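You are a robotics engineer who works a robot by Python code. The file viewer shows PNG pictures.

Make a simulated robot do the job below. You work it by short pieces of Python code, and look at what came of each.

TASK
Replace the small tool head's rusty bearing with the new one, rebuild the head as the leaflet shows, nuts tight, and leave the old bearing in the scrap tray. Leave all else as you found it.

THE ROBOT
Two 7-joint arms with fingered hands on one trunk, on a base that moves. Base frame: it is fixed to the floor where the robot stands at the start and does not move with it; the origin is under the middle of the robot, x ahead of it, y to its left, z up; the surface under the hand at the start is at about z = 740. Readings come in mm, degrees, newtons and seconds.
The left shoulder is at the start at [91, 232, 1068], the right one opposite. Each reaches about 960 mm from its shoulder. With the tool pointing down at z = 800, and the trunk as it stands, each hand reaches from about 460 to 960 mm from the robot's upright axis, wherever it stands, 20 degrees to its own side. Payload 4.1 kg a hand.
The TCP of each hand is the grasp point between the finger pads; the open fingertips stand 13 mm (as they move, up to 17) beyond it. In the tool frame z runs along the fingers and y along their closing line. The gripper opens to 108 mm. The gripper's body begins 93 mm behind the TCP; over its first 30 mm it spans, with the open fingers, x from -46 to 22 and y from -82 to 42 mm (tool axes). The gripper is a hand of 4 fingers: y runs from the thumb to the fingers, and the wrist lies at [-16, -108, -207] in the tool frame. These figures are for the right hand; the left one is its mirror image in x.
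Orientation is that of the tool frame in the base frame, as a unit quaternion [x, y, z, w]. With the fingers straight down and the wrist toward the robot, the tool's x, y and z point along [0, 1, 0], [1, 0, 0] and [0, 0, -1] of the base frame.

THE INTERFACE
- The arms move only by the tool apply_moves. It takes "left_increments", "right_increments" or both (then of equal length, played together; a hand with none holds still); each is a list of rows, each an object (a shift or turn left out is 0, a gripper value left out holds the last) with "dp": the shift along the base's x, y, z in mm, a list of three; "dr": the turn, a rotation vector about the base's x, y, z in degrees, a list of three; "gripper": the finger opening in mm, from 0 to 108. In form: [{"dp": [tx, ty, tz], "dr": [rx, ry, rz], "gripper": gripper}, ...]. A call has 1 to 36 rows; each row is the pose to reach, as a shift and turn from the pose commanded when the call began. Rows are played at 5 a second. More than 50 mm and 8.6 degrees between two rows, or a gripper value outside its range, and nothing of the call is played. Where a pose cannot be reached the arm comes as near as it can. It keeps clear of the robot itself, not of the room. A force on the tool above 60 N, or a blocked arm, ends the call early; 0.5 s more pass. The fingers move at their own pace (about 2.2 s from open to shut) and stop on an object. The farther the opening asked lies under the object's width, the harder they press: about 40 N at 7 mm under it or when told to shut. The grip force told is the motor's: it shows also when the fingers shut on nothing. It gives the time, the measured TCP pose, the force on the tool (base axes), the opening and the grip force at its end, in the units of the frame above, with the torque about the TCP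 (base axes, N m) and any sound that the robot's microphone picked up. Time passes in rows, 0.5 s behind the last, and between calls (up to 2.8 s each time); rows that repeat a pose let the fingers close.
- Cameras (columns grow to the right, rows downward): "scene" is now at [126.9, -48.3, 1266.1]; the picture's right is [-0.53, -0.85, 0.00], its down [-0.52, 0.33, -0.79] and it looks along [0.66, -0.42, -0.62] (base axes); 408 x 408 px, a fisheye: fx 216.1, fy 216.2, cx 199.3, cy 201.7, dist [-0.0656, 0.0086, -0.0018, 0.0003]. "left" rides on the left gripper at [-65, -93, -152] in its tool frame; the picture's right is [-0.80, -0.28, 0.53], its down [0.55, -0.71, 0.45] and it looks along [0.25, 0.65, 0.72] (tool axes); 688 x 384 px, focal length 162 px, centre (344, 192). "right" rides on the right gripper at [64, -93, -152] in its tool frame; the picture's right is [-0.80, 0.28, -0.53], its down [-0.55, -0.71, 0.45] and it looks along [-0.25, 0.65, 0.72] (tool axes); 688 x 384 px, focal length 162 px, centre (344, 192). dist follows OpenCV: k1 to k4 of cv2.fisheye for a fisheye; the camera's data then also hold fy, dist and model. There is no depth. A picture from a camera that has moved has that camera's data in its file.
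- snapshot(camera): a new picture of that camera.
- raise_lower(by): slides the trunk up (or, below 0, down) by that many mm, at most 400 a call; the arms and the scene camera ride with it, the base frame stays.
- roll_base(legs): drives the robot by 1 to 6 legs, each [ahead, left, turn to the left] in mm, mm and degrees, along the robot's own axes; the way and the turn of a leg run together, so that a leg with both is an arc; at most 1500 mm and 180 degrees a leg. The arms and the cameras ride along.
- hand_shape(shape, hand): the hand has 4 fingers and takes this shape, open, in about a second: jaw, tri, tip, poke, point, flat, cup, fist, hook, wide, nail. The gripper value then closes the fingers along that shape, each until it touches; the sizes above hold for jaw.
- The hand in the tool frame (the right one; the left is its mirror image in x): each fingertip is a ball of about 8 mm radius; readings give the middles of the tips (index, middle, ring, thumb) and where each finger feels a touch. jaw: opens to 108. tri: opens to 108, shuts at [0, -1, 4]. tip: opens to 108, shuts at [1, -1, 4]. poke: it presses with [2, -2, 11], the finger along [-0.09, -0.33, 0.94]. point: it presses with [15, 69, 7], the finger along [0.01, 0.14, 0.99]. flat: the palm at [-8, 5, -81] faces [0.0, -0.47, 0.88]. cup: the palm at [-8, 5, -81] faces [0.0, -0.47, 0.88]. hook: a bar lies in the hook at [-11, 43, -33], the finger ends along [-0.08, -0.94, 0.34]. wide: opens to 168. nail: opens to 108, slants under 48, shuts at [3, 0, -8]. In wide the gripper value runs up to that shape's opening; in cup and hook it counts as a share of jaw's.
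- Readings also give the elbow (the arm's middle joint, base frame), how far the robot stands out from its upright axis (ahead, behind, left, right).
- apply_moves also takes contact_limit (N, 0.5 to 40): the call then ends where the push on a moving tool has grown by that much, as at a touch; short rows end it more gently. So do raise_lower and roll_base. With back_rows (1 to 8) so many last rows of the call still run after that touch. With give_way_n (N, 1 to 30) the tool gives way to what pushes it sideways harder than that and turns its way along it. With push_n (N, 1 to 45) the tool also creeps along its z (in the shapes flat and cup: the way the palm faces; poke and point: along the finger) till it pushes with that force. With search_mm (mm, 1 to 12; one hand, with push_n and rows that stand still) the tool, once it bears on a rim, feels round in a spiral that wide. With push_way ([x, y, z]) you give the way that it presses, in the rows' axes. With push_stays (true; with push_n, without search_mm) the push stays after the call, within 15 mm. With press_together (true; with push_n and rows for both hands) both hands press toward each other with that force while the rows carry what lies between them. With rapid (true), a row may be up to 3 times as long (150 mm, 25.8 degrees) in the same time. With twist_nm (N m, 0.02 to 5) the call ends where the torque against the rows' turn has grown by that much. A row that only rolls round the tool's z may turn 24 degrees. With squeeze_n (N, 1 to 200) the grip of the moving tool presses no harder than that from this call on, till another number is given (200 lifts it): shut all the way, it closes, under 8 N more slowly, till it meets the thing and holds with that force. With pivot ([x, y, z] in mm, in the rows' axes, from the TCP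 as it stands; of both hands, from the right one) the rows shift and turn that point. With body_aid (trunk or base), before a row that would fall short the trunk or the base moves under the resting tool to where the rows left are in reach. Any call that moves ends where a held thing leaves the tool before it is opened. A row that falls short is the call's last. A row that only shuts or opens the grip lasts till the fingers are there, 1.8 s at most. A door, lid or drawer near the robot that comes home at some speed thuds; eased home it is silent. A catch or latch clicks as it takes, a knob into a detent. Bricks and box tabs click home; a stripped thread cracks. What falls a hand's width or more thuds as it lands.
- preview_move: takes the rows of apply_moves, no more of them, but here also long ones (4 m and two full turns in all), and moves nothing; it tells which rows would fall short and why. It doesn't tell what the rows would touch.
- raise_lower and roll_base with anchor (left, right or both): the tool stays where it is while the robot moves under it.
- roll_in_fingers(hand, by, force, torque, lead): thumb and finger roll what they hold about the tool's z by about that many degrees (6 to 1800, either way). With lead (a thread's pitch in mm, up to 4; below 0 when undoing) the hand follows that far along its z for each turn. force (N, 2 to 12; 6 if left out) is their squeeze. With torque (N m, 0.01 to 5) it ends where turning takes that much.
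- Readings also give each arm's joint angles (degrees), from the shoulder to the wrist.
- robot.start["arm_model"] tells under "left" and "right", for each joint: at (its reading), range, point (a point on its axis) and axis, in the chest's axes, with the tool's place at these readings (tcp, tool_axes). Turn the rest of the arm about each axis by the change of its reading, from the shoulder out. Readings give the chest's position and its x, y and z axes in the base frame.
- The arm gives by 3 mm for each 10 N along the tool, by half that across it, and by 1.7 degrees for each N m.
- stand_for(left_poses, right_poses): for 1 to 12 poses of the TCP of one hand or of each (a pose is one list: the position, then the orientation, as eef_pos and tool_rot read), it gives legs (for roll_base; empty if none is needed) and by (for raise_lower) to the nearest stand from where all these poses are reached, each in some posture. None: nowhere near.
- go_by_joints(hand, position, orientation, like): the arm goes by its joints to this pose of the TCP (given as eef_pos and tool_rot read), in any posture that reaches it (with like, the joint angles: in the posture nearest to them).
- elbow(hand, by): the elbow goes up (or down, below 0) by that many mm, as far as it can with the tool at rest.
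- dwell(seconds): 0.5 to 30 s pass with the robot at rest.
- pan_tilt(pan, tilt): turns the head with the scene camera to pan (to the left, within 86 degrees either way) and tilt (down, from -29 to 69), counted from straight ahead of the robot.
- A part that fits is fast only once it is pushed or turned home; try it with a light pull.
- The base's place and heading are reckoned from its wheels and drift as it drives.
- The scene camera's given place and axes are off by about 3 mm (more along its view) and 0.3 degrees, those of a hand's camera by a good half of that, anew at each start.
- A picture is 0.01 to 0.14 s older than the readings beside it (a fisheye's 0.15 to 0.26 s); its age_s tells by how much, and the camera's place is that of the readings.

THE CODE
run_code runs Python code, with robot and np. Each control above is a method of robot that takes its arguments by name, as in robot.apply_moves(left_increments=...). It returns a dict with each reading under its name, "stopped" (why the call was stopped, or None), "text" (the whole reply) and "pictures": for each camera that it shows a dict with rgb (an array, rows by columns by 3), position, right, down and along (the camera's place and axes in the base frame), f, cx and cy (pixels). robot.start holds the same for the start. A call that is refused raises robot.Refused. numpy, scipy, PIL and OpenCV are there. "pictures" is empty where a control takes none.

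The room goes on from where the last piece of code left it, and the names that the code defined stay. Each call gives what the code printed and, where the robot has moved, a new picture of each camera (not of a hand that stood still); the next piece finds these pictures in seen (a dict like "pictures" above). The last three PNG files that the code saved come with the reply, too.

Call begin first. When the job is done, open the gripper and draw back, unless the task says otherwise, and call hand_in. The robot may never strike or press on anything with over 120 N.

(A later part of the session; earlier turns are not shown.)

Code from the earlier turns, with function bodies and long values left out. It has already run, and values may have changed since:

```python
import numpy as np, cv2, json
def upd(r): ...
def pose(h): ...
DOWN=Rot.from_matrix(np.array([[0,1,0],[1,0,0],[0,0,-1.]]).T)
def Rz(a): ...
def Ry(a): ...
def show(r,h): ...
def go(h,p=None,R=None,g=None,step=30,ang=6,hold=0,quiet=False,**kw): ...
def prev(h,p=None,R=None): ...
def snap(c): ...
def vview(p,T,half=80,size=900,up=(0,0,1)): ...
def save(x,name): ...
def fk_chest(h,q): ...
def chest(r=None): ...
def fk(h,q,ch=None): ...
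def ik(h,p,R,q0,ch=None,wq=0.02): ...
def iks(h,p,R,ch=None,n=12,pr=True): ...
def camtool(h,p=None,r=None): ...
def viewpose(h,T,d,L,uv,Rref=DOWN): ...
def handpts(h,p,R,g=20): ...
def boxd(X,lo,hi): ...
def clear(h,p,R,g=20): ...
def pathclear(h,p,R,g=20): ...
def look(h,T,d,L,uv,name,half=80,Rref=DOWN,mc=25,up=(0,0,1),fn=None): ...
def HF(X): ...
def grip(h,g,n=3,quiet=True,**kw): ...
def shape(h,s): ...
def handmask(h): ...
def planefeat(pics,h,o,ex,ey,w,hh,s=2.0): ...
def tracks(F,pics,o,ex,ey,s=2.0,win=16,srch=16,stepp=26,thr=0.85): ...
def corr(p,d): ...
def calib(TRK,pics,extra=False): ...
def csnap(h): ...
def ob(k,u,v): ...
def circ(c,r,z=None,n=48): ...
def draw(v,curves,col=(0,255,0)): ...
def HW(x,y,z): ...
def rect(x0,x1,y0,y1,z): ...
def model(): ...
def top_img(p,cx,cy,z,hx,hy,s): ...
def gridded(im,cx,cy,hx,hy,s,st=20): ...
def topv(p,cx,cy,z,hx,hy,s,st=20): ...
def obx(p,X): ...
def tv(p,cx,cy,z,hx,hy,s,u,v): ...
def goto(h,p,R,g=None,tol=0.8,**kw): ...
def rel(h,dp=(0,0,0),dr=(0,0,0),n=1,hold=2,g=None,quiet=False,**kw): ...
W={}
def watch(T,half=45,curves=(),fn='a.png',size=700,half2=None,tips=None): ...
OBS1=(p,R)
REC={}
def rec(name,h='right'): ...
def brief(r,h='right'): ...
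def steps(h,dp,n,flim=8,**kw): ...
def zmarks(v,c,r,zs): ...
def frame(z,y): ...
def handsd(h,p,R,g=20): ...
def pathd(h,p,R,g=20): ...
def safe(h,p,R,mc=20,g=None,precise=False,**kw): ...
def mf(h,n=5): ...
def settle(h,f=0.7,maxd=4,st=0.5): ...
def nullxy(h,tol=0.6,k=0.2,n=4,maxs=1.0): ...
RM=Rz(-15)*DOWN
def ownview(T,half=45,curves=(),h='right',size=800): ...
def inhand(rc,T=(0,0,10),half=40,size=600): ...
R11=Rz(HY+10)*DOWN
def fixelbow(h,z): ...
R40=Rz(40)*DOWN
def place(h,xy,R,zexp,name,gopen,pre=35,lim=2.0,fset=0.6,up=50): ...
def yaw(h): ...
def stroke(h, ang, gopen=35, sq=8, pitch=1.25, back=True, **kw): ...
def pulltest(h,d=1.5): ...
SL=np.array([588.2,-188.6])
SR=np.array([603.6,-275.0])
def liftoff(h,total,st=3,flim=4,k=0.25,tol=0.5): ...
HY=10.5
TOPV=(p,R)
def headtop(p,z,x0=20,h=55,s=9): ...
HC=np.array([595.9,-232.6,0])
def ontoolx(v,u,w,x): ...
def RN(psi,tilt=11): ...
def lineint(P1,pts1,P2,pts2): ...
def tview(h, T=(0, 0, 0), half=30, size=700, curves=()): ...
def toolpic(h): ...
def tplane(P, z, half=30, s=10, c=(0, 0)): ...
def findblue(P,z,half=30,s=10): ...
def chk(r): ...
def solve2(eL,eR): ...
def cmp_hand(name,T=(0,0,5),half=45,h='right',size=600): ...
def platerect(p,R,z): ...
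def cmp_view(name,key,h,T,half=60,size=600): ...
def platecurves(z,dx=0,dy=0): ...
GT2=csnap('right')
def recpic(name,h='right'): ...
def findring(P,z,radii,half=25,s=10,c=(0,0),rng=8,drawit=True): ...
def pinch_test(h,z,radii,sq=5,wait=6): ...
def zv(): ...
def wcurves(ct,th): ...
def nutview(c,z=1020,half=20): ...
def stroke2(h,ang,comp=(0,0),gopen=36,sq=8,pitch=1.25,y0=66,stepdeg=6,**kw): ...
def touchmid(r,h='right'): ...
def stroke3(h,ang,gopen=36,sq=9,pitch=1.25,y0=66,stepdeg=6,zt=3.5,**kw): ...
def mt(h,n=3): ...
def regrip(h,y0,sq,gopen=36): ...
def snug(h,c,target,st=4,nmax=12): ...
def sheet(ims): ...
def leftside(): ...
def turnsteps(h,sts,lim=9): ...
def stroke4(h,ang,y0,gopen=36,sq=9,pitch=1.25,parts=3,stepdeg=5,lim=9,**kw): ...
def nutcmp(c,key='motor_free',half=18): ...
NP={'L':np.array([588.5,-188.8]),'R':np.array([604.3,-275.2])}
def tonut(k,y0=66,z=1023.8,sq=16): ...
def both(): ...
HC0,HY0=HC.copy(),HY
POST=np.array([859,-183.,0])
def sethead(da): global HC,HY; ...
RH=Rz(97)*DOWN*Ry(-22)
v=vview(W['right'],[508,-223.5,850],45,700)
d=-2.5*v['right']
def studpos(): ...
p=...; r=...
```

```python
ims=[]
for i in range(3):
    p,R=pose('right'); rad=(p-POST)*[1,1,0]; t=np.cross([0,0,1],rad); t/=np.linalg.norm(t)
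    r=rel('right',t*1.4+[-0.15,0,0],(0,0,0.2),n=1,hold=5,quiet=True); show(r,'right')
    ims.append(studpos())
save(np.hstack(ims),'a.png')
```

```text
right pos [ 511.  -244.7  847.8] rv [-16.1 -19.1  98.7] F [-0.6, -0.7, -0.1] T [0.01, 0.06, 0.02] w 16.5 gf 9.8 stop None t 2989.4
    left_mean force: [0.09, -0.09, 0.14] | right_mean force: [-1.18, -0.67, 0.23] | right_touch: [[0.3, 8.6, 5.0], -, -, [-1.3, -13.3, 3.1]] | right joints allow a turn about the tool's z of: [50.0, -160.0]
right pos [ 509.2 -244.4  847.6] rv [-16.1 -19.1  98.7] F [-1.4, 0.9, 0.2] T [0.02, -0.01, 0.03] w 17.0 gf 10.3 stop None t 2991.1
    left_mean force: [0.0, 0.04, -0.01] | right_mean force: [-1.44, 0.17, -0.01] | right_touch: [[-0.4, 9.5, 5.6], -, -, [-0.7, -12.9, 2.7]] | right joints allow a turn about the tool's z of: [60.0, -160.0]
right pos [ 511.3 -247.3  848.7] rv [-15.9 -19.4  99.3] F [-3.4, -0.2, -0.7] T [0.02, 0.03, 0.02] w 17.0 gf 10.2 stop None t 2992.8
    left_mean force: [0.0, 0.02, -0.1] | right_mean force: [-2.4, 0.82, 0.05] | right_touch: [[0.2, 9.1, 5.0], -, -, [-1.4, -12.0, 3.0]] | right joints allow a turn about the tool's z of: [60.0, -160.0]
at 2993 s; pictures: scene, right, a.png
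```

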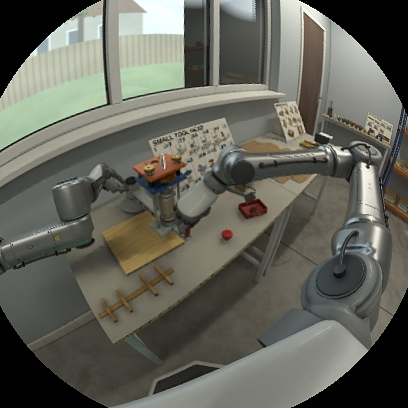

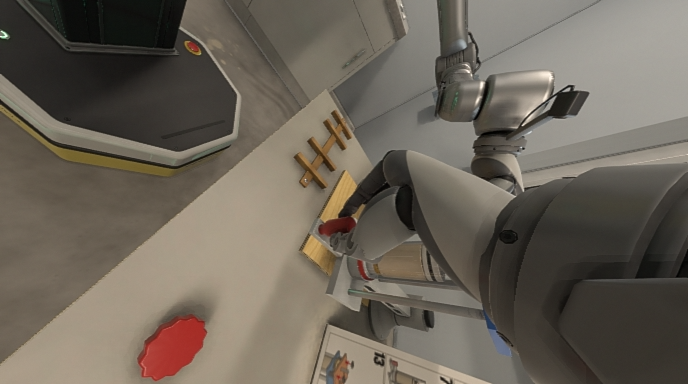

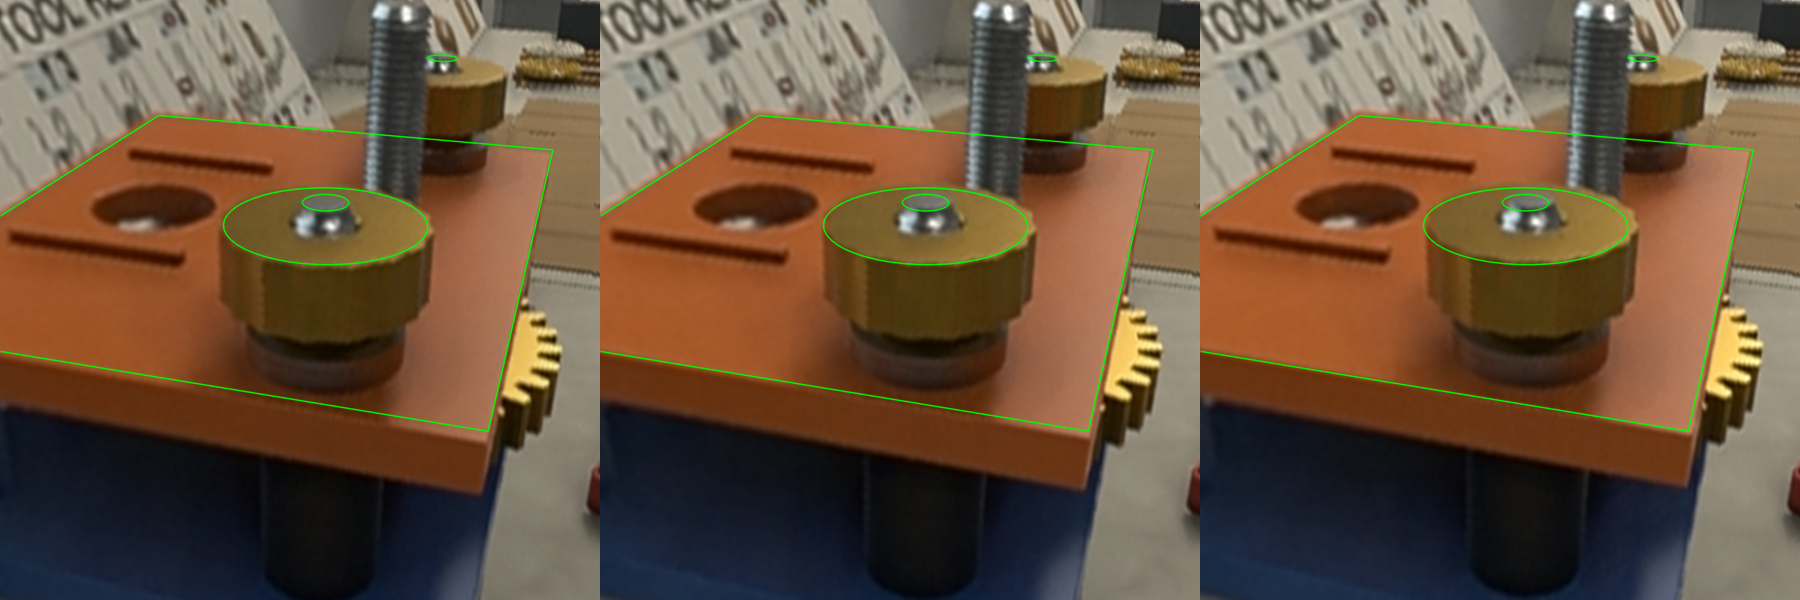

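```python
r=grip('right',36,n=5); brief(r)
r=rel('right',(-10,0,35),n=5,hold=1,contact_limit=3,quiet=True); chk(r)
go('right',[490,-255,940],RH,quiet=True)
safe('right',[490,-330,1040],RH,mc=15)
safe('right',[560,-400,1070],R40,mc=15)
safe('right',[640,-430,1030],TOPV[1],mc=10)
safe('right',TOPV[0]+[12,0,10],TOPV[1],mc=8,precise=True)
GT3=csnap('right')
def rawcmp(A,B):
    ga=cv2.cvtColor(A,cv2.COLOR_RGB2GRAY); gb=cv2.cvtColor(B,cv2.COLOR_RGB2GRAY); return np.dstack([ga,gb,gb])
save(np.hstack([headtop(GT2,1006.3,h=55,s=7),headtop(GT3,1006.0,h=55,s=7)]),'a.png')
save(np.hstack([topv(GT2,560,-260,800,110,110,3.5),topv(GT3,560,-260,800,110,110,3.5)]),'b.png')
```

```text
[ 510.5 -245.7  847.1] F [-0.66, 0.18, -0.14] T [0.0, -0.01, 0.02] w 36.0 gf 0.0  
right pos [ 490.2 -330.2 1041.8] rv [-16.4 -18.4  95.5] F [0.7, -0.4, -0.2] T [-0.03, -0.02, -0.02] w 36.0 gf 0.0 stop None t 2999.1
    right joints allow a turn about the tool's z of: [50.0, -150.0]
right pos [ 561.  -400.8 1069.1] rv [ 0.   0.2 40.2] F [-0.2, -0.5, -0.2] T [0.02, -0.03, 0.0] w 36.0 gf 0.0 stop None t 3001.9
    right joints allow a turn about the tool's z of: [190.0, -160.0]
right pos [ 639.5 -430.8 1030.7] rv [-25.5  17.1   0.3] F [-0.7, 0.9, 0.0] T [-0.02, 0.0, 0.02] w 36.0 gf 0.0 stop None t 3004.2
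    right joints allow a turn about the tool's z of: [130.0, -100.0]
right pos [ 675.2 -364.5 1011.4] rv [-25.3  17.1   0.3] F [0.6, -0.8, 0.3] T [-0.02, -0.01, -0.03] w 36.0 gf 0.0 stop None t 3006.9
    left_mean force: [0.42, -0.51, 0.14] | right_mean force: [0.05, 0.4, 0.34] | right joints allow a turn about the tool's z of: [120.0, -100.0]
at 3007 s; pictures: scene, right, a.png, b.png
```

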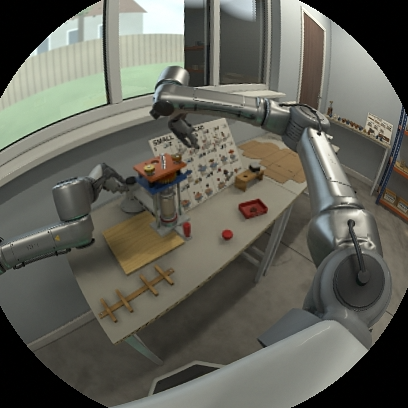

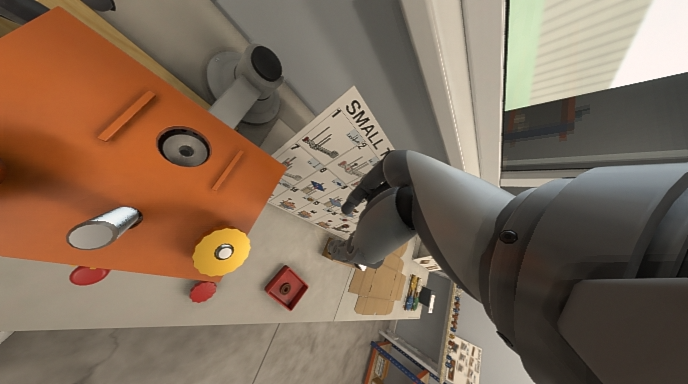

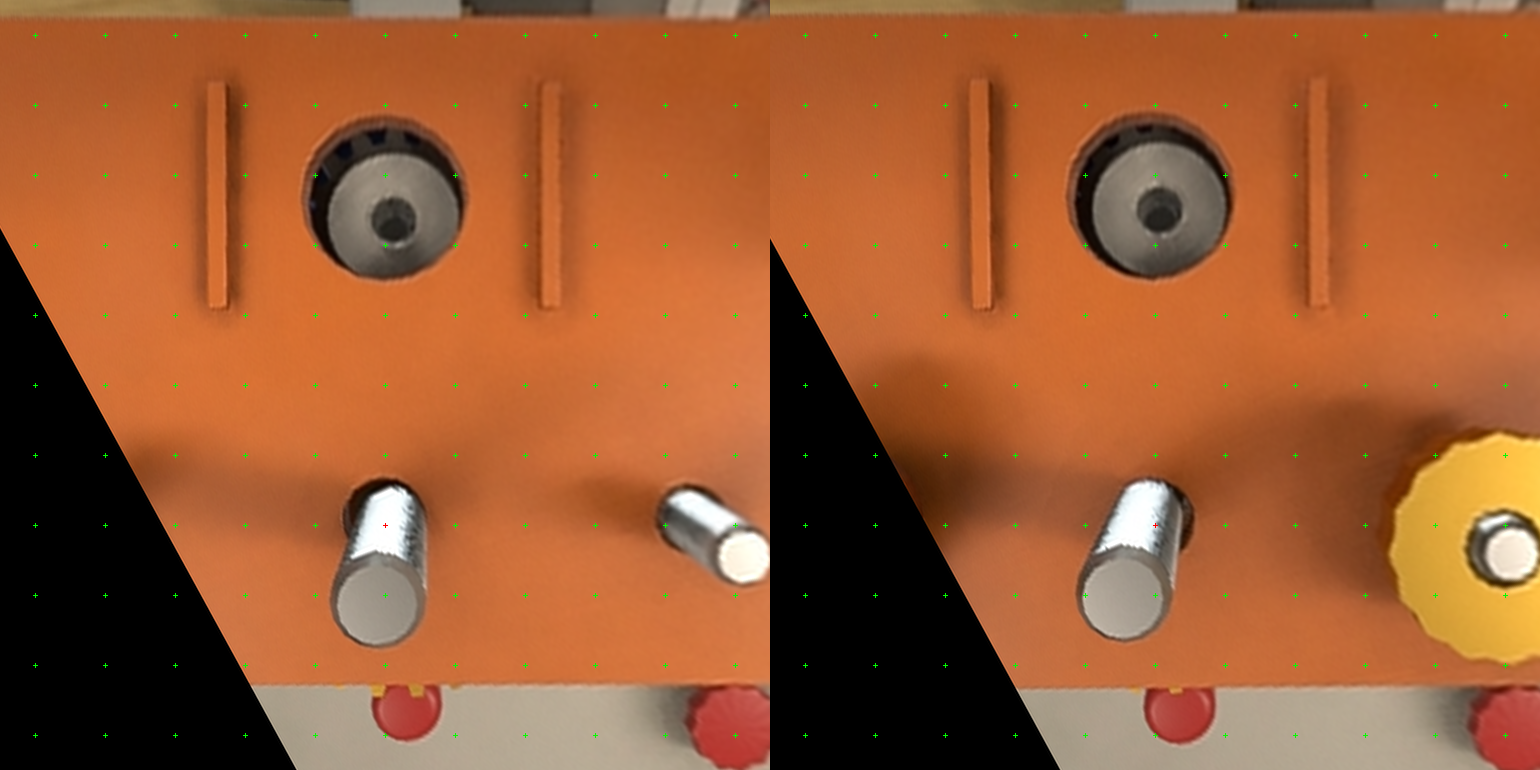

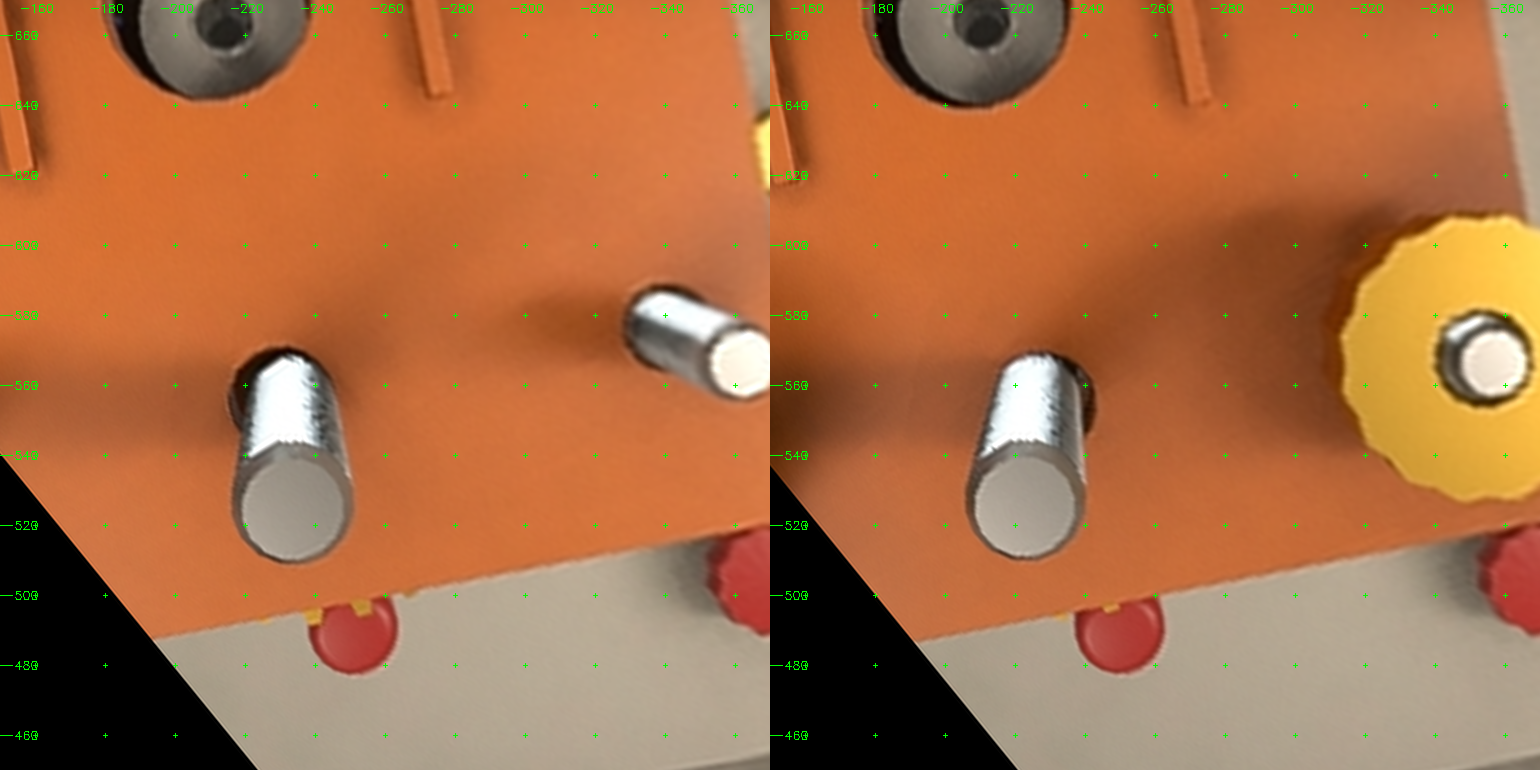

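```python
safe('left',OBS1[0]+[-8,18,0],OBS1[1],mc=10)
safe('right',[640,-430,1040],TOPV[1],mc=8)
safe('right',[605,-370,1080],Rz(30)*DOWN,mc=8)
NP['R']=np.array([604.0,-274.6])
chk(go('right',[*NP['R'],1078],Rz(30)*DOWN,step=20,quiet=True)); fixelbow('right',1170)
grip('right',38,n=3)
goto('right',[*NP['R'],1045],Rz(30)*DOWN)
r=rel('right',(0,0,1023.8-pose('right')[0][2]),n=7,hold=2,contact_limit=2.5,quiet=True); brief(r); chk(r)
def centre_light(h='right'):
    grip(h,0,n=6,squeeze_n=6)
    for i in range(3):
        cs=[];Fs=[]
        for j in range(3):
            r=upd(robot.dwell(seconds=0.5)); cs.append(touchmid(r,h)); Fs.append(r[h+'_mean force'])
        c=np.mean([x for x in cs if x is not None],0); R=pose(h)[1]; Ft=R.inv().apply(np.mean(Fs,0)); e=np.array([c[0]+0.1,c[1]+0.5,0])+np.array([Ft[0],Ft[1],0])*0.15
        print('  c',c,'Ft',Ft,'e',e)
        if abs(e[0])<0.6 and abs(e[1])<1.0: break
        grip(h,32,n=1); d=R.apply(e); d[2]=0; rel(h,d,hold=2,quiet=True); grip(h,0,n=5,squeeze_n=6)
    return c
def brisk(ang,sq,h='right',tw=0.3):
    c=centre_light(h); R=pose(h)[1]; n=int(abs(ang)/6)+1
    rows=[{'gripper':0}]*2+[{'dr':[0,0,ang*(i+1)/n],'dp':[0,0,1.25*ang/360*(i+1)/n],'gripper':0} for i in range(n)]
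    r=upd(robot.apply_moves(**{h+'_increments':rows},squeeze_n=sq,pivot=R.apply([c[0],c[1],0]).tolist()))
    r2=grip(h,37,n=3)
    print('yaw %.0f'%yaw(h),'T',r[h+'_wrist_torque'],'F',r[h+'_ft_force'],r.get(h+'_touch'),r[h+'_gripper_force'],r['stopped'],[l for l in r['text'].split('\n') if 'sound' in l or 'crack' in l])
    return r
def facets(c):
    W['left']=csnap('left'); return vview(W['left'],[c[0],c[1],1020],20,500)['rgb']
a=facets(SR); a2=tplane(toolpic('right'),-1.5,25)
r=brisk(-30,22)
save(np.hstack([a,facets(SR),a2,tplane(toolpic('right'),-1.5,25)]),'a.png')
```

```text
left pos [ 663.4 -110.2  948.9] rv [-40.1 -17.   -4.3] F [-0.4, -0.5, -0.5] T [-0.02, -0.02, 0.03] w 15.1 gf 0.0 stop None t 3007.8
    left joints allow a turn about the tool's z of: [360.0, -90.0]
right pos [ 640.4 -429.9 1041.3] rv [-25.6  16.9   0.3] F [-0.4, 0.3, -0.8] T [-0.02, -0.02, -0.01] w 36.0 gf 0.1 stop None t 3009.1
    right joints allow a turn about the tool's z of: [120.0, -100.0]
right pos [ 605.5 -369.8 1078.5] rv [-0.1 -0.2 29.7] F [0.1, 0.2, -0.1] T [-0.01, -0.01, 0.06] w 36.0 gf 0.1 stop None t 3011.0
    right joints allow a turn about the tool's z of: [190.0, -90.0]
right pos [ 603.2 -274.5 1044.4] rv [ 0.2 -0.1 29.7] F [-0.8, 0.0, -0.4] T [0.0, 0.01, 0.01] w 37.7 gf 0.0 stop None t 3015.8
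    left_mean force: [0.22, -0.14, 0.15] | right_mean force: [-0.48, -0.05, 0.3] | right joints allow a turn about the tool's z of: [180.0, -180.0]
[ 602.5 -275.3 1024.8] F [0.08, -0.01, 0.09] T [0.0, 0.01, -0.01] w 37.7 gf 0.0  
  c [-1.   0.6  4. ] Ft [0.3 1.5 0. ] e [-0.9  1.3  0. ]
  c [-0.1 -1.2  3.4] Ft [-0.2  0.2 -0. ] e [-0.1 -0.6  0. ]
yaw 1 T [0.01, -0.03, 0.16] F [2.0, 4.9, -0.4] [[-0.4, 11.6, 3.4], None, None, [0.3, -13.8, 2.6]] 22.6 None []
at 3033 s; pictures: scene, right, left, a.png
```

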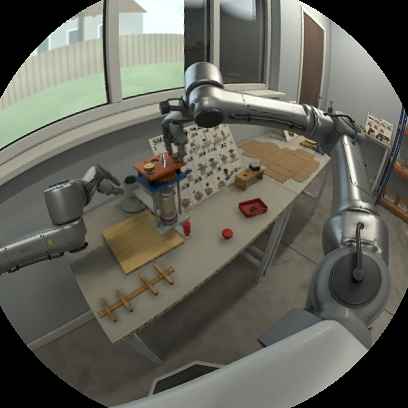

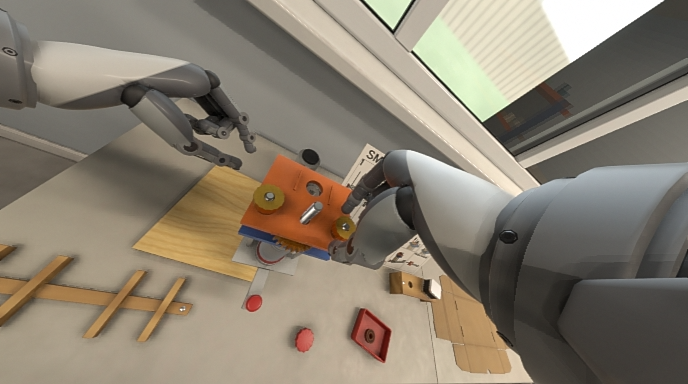

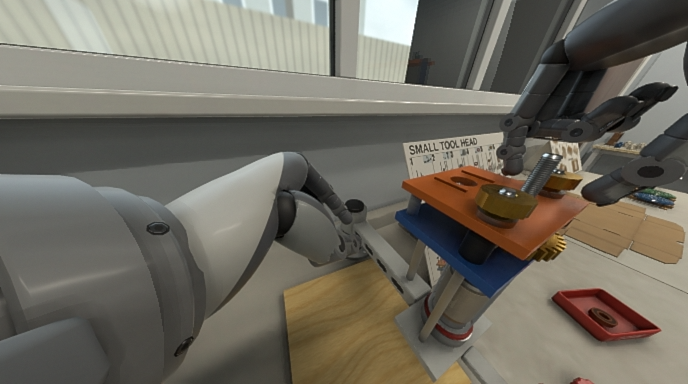

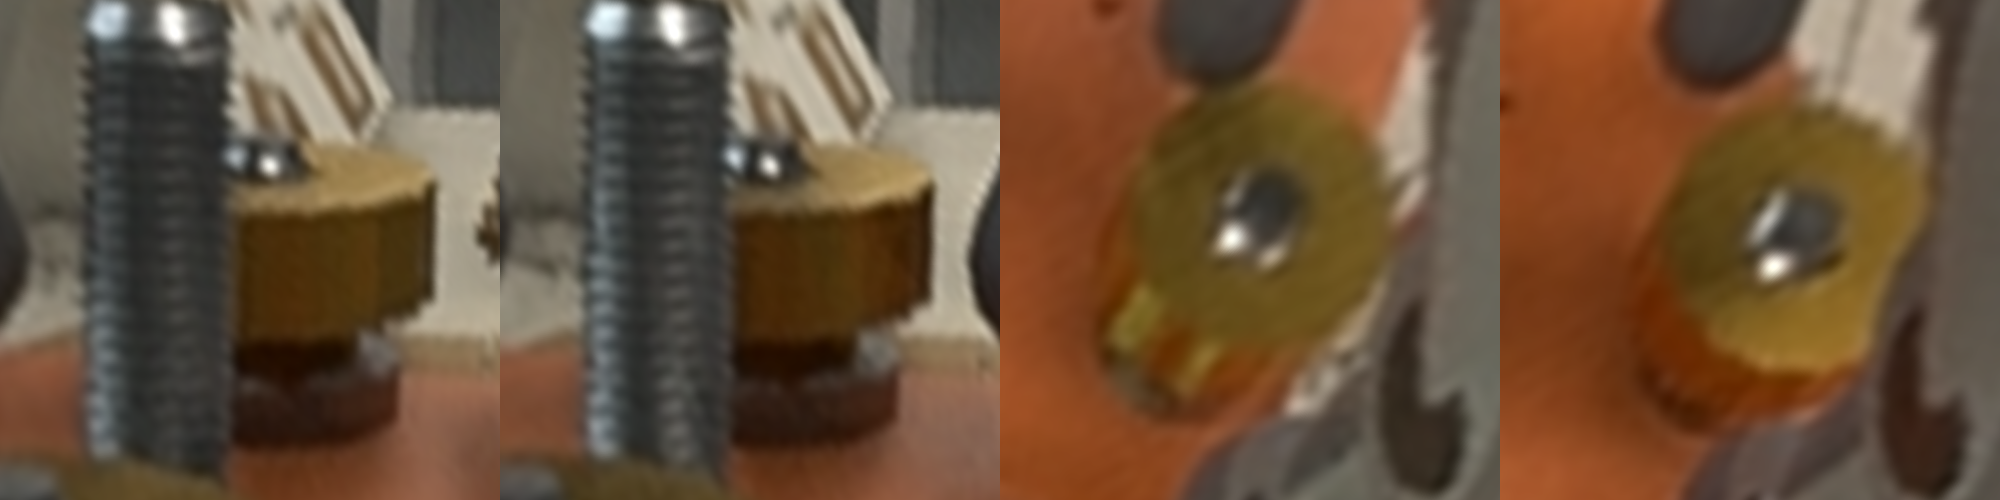

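```python
for i in range(2):
    goto('right',[603.3,-274.8,1024],Rz(32)*DOWN,contact_limit=3)
    r=brisk(-32,22)
    if r['right_wrist_torque'][2]>0.215: break
save(np.hstack([both(),cv2.resize(facets(SR),(800,800))]),'a.png')
```

```text
right pos [ 602.8 -273.5 1025.3] rv [ 0.1  0.1 32. ] F [1.1, -0.7, -0.3] T [-0.01, 0.04, -0.06] w 38.9 gf 0.0 stop None t 3036.0
    left_mean force: [0.09, -0.02, -0.19] | right_mean force: [0.26, -0.17, -0.06] | right joints allow a turn about the tool's z of: [180.0, -180.0]
  c [-0.4 -0.4  3.4] Ft [0.1 1.3 0.1] e [-0.3  0.3  0. ]
yaw 0 T [0.05, -0.01, -0.02] F [-0.1, 11.7, 0.1] [[-0.3, 10.8, 4.4], None, None, [-2.8, -12.5, 0.8]] 21.9 None []
right pos [ 602.4 -274.7 1023.3] rv [-0.4  0.1 32.1] F [-0.1, -0.5, 0.2] T [0.01, 0.0, 0.01] w 36.3 gf 0.2 stop None t 3047.9
    left_mean force: [0.37, 0.13, 0.1] | right_mean force: [0.22, -0.19, 0.11] | right joints allow a turn about the tool's z of: [180.0, -180.0]
  c [-0.4  0.9  3.6] Ft [-0.2  1.7  0. ] e [-0.3  1.7  0. ]
  c [ 0.  -0.4  3.7] Ft [-0.6 -0.2 -0.1] e [0.  0.1 0. ]
yaw 0 T [0.07, -0.08, 0.09] F [1.8, 15.3, -0.4] [[-1.7, 10.7, 3.8], None, None, [-0.3, -12.1, 2.4]] 22.3 None []
at 3062 s; pictures: scene, a.png
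```

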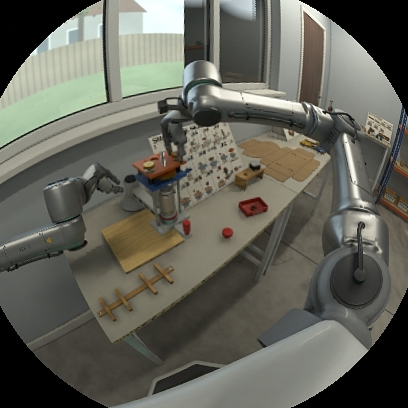

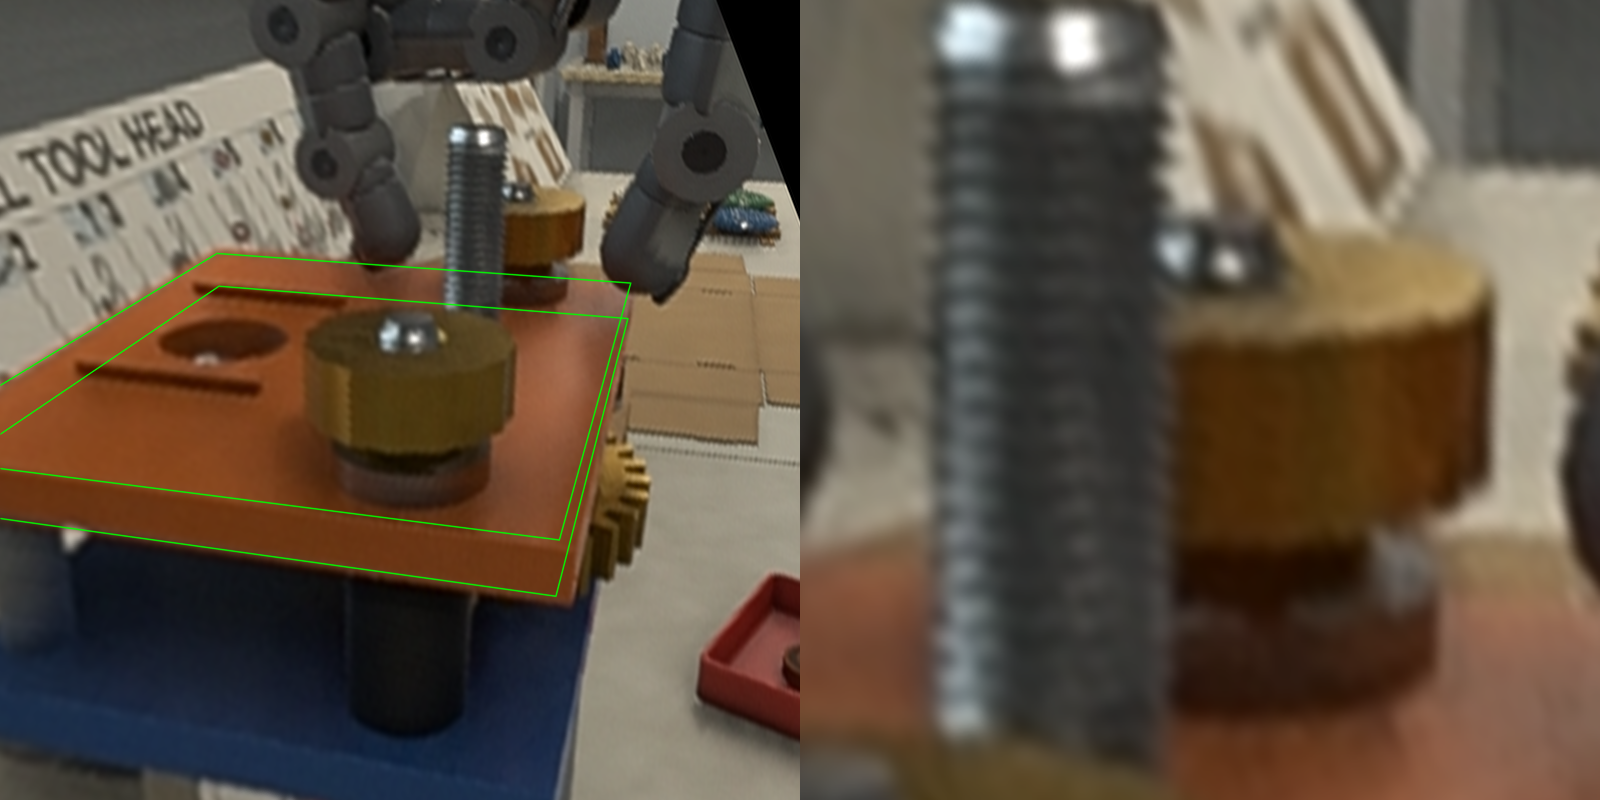

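```python
r=rel('right',(0,0,25),n=5,hold=1,contact_limit=2.5,quiet=True); chk(r)
chk(rel('right',(0,0,30),n=3,hold=0,quiet=True))
for k in ('motor_seat','motor_mid','motor_free','motor_stand','knob_seat','knob_free','knob_table'):
    q=REC[k]['r']; print(k,q['right_eef_pos'],(REC[k]['R']*DOWN.inv()).as_rotvec(degrees=True),q.get('right_touch'),q['right_gripper_width'],q['right_gripper_force'],q['right_joint angles'])
safe('left',OBS1[0],OBS1[1],mc=10,precise=True)
safe('right',[600,-420,1070],R11,mc=5)
safe('right',[610,-600,960],RM,mc=15)
shape('right','tri'); grip('right',64,n=4)
safe('right',[709.2,-715.3,875],RM,mc=15,precise=True)
W['right']=csnap('right')
save(np.hstack([topv(W['right'],710,-714,828,45,45,7,10),topv(REC['motor_stand']['own'],710,-714,828,45,45,7,10)]),'a.png')
save(np.hstack([vview(recpic(k),(0,0,10),45,480,up=(0,0,-1))['rgb'] for k in ('motor_seat','motor_mid','motor_free','motor_stand')]),'b.png')
```

```text
motor_seat [640.1, -225.6, 1031.0] [ -0.2  -0.2 101.1] [[9.8, 21.8, 3.7], [-9.5, 22.3, 3.7], None, [-1.7, -19.7, 1.5]] 36.8 19.7 [78.0, 56.9, -35.7, 84.3, 119.5, -99.9, -46.0]
motor_mid [638.4, -226.0, 1060.8] [ -0.1  -0.1 101.1] [[9.9, 21.8, 4.0], [-9.4, 21.9, 3.5], None, [-1.4, -21.2, 3.0]] 32.8 19.9 [80.9, 56.5, -35.0, 81.9, 120.4, -102.3, -45.0]
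motor_free [639.7, -227.0, 1075.6] [ -0.1  -0.1 101.1] [[10.3, 20.5, 4.0], [-9.2, 21.7, 3.9], None, [-0.6, -21.1, 2.7]] 32.8 20.3 [82.7, 56.1, -34.8, 80.0, 120.6, -103.8, -44.7]
motor_stand [709.4, -715.5, 819.9] [ -0.1  -0.1 -15.1] [[9.3, 21.0, 4.6], [-8.2, 21.5, 3.6], None, [-1.1, -20.6, 2.7]] 33.2 19.7 [54.2, 75.4, -52.1, 58.3, 81.8, -50.8, 11.2]
knob_seat [594.3, -233.7, 1056.8] [  0.3  -0.1 100.8] [[6.9, 17.4, 5.2], [-9.1, 17.2, 3.3], None, [-0.8, -17.6, 2.6]] 29.4 15.2 [76.6, 62.4, -32.9, 92.8, 124.4, -99.0, -40.8]
knob_free [595.6, -234.2, 1103.6] [  0.2   0.  100.8] [[8.2, 14.5, 3.7], [-8.5, 15.7, 3.5], None, [-0.8, -19.1, 1.9]] 27.6 10.3 [82.0, 61.2, -32.2, 87.9, 125.7, -103.4, -38.9]
knob_table [489.4, -387.2, 763.2] [ -0.4   0.4 101.4] [[8.9, 14.7, 4.3], [-8.4, 16.3, 4.7], None, [-1.5, -18.3, 3.3]] 22.5 10.1 [33.6, 82.3, -34.3, 110.7, 119.9, -75.7, -71.7]
left pos [ 670.  -128.5  948.2] rv [-40.  -16.9  -4.2] F [0.4, 1.2, 0.2] T [-0.02, -0.01, 0.01] w 15.1 gf 0.0 stop None t 3067.0
    left_mean force: [0.29, 0.34, -0.32] | right_mean force: [0.31, -0.2, -0.09] | left joints allow a turn about the tool's z of: [360.0, -90.0]
right pos [ 600.3 -419.1 1071.4] rv [ 0.1  0.2 20.9] F [-0.1, 0.1, -0.1] T [0.02, 0.01, 0.0] w 39.0 gf 0.1 stop None t 3068.6
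    right joints allow a turn about the tool's z of: [180.0, -90.0]
right pos [ 608.8 -600.8  957.2] rv [  0.1  -0.4 -14.9] F [0.0, -0.1, -0.1] T [0.01, 0.03, 0.0] w 39.0 gf 0.0 stop None t 3070.8
    right joints allow a turn about the tool's z of: [160.0, -100.0]
right pos [ 709.6 -715.3  875.5] rv [  0.    0.  -14.9] F [0.0, 0.4, 0.0] T [-0.02, 0.0, 0.04] w 63.2 gf 0.0 stop None t 3078.0
    left_mean force: [0.26, -0.06, -0.28] | right_mean force: [-0.35, 0.18, 0.16] | right joints allow a turn about the tool's z of: [80.0, -20.0]
at 3078 s; pictures: scene, right, left, a.png, b.png
```

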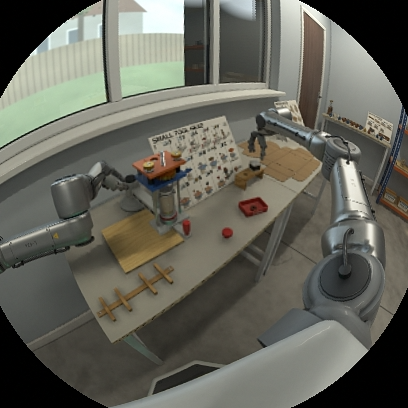

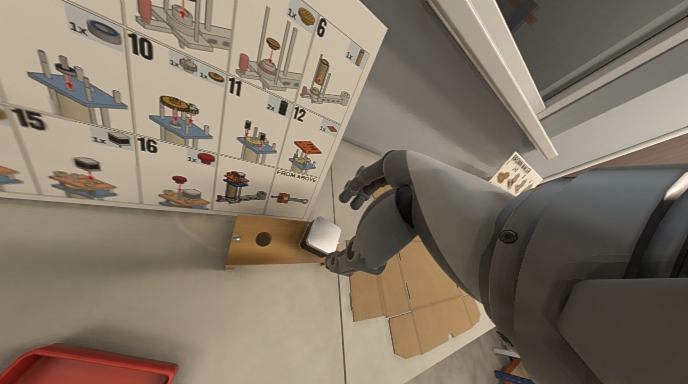

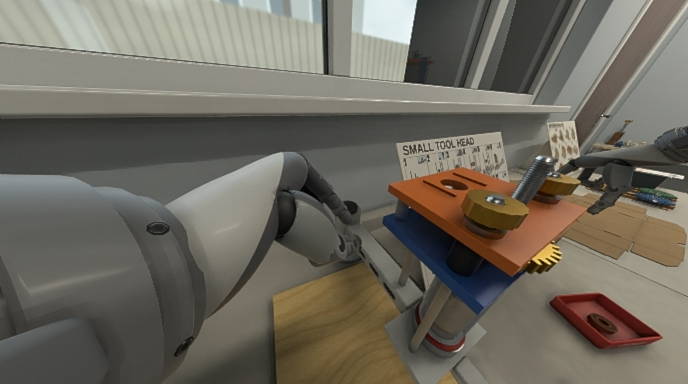

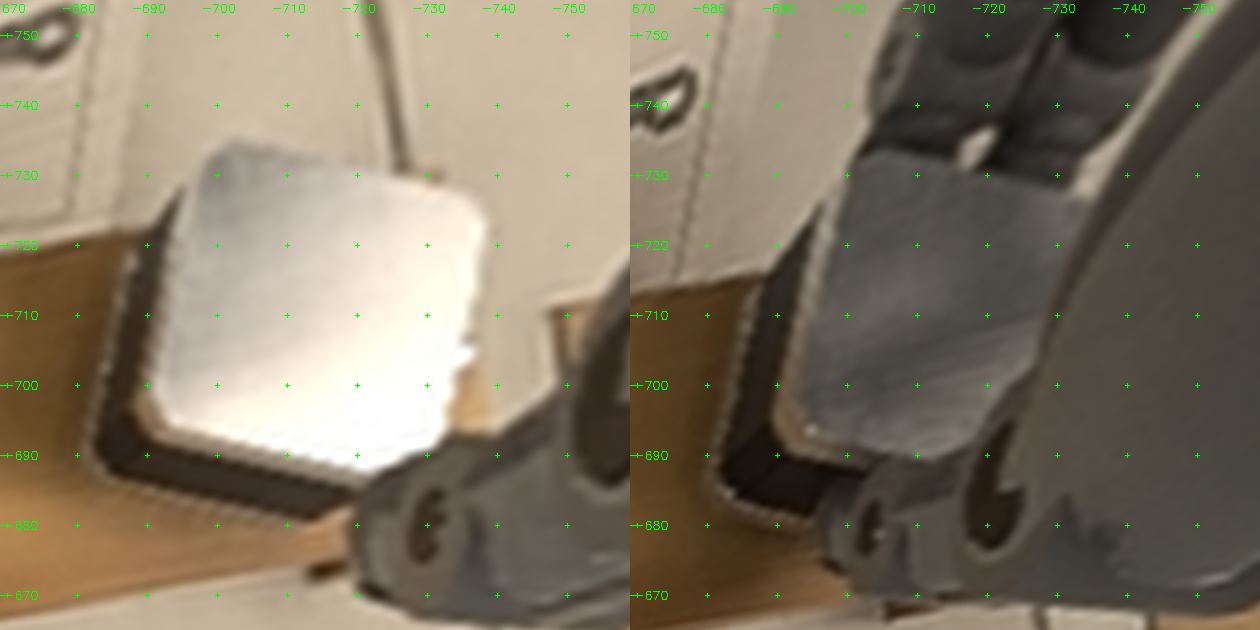

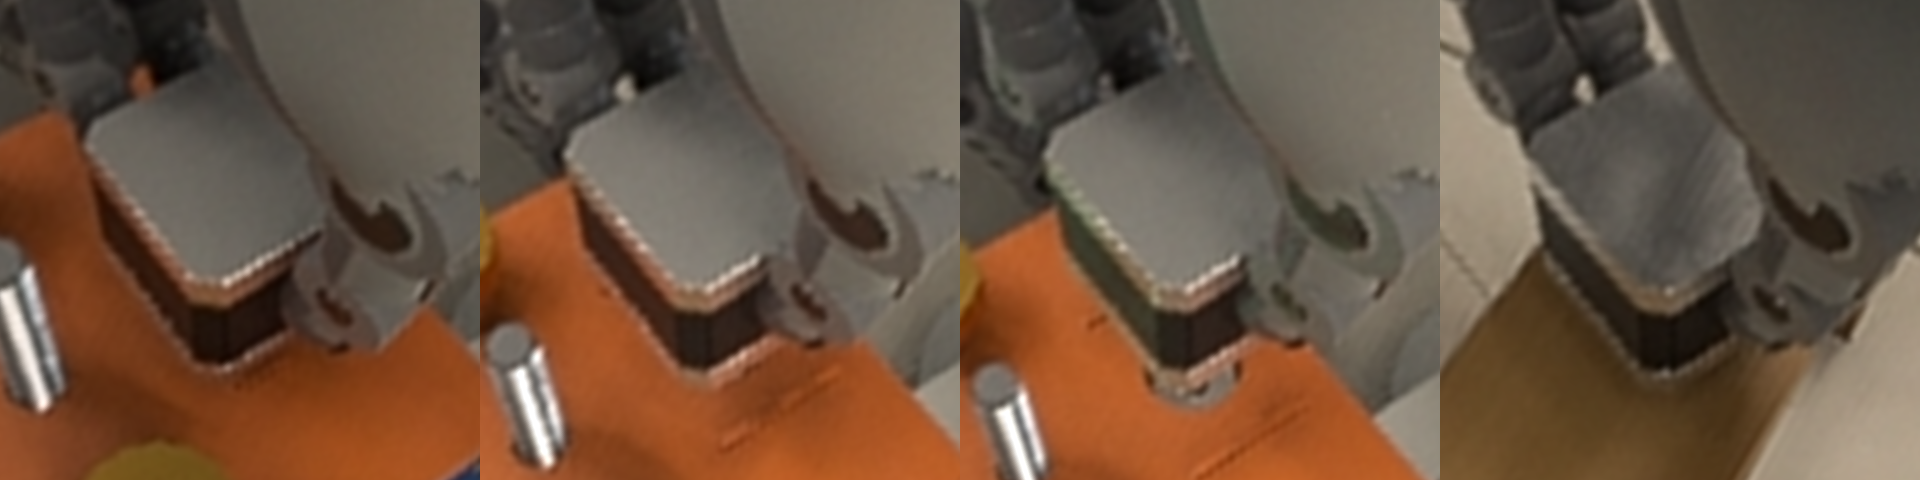

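```python
goto('right',[709.6,-714.8,845],RM)
r=rel('right',(0,0,820-pose('right')[0][2]),n=7,hold=3,contact_limit=3,quiet=True); brief(r); chk(r)
a=cmp_hand('motor_stand',T=(0,0,5),half=40)
save(a,'a.png')
```

```text
right pos [ 709.5 -714.8  844.5] rv [  0.2   0.1 -15. ] F [0.2, -0.3, -0.4] T [0.01, 0.02, 0.02] w 63.2 gf 0.0 stop None t 3080.5
    left_mean force: [-0.2, -0.24, 0.05] | right_mean force: [0.05, 0.02, -0.03] | right joints allow a turn about the tool's z of: [80.0, -20.0]
[ 711.5 -714.8  820.2] F [0.21, -0.21, 0.19] T [0.01, 0.0, -0.03] w 63.2 gf 0.0
at 3083 s; pictures: scene, right, a.png
```

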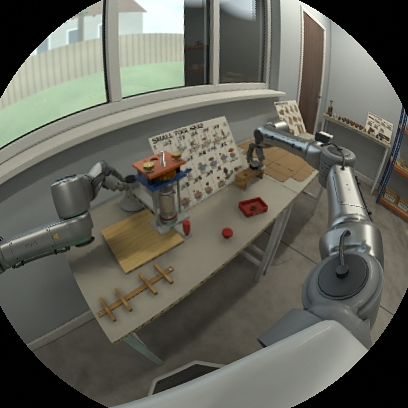

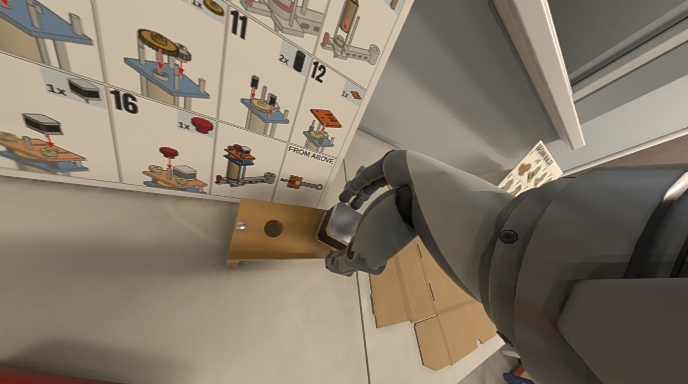

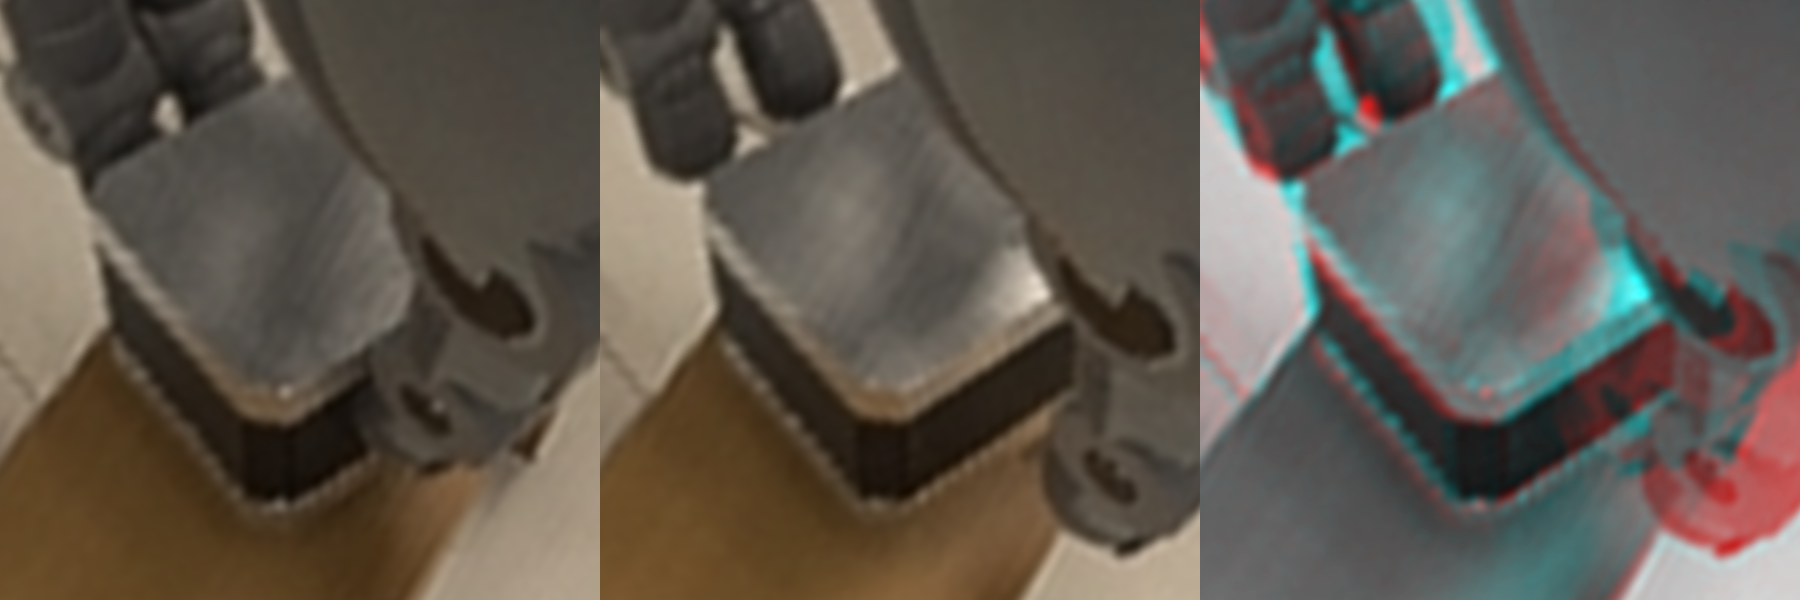

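```python
p,R=pose('right'); rel('right',R.apply([-1.3,-0.7,0]),hold=2,quiet=True)
r=grip('right',0,n=6,squeeze_n=20); brief(r); print(r.get('right_touch'))
r=liftoff('right',9,st=3,flim=6)
r=rel('right',(0,0,36),n=8,hold=3,contact_limit=3,quiet=True); brief(r); print(r.get('right_touch')); chk(r)
save(cmp_hand('motor_free',T=(0,0,5),half=40),'a.png')
```

```text
[ 709.5 -716.4  819.8] F [0.25, 0.22, 0.05] T [-0.02, -0.09, 0.0] w 35.3 gf 19.4  
[[9.5, 20.1, 4.1], [-10.0, 20.0, 3.3], None, [-1.2, -22.0, 3.0]]
[ 711.  -715.4  821.5] F [0.08, 0.17, -2.28] T [0.01, -0.02, 0.01] w 35.2 gf 20.1  
[ 710.1 -714.6  825. ] F [0.12, 0.09, -2.54] T [0.03, -0.01, 0.0] w 34.8 gf 19.9  
[ 710.1 -715.1  827.8] F [-0.01, -0.12, -2.8] T [-0.01, -0.01, 0.01] w 34.8 gf 20.2  
[ 709.6 -715.1  865.9] F [-0.05, 0.3, -2.74] T [0.01, 0.0, 0.04] w 34.9 gf 20.5  
[[8.8, 20.4, 3.7], [-10.7, 20.1, 3.9], None, [-2.0, -21.4, 2.9]]
at 3094 s; pictures: scene, right, a.png
```

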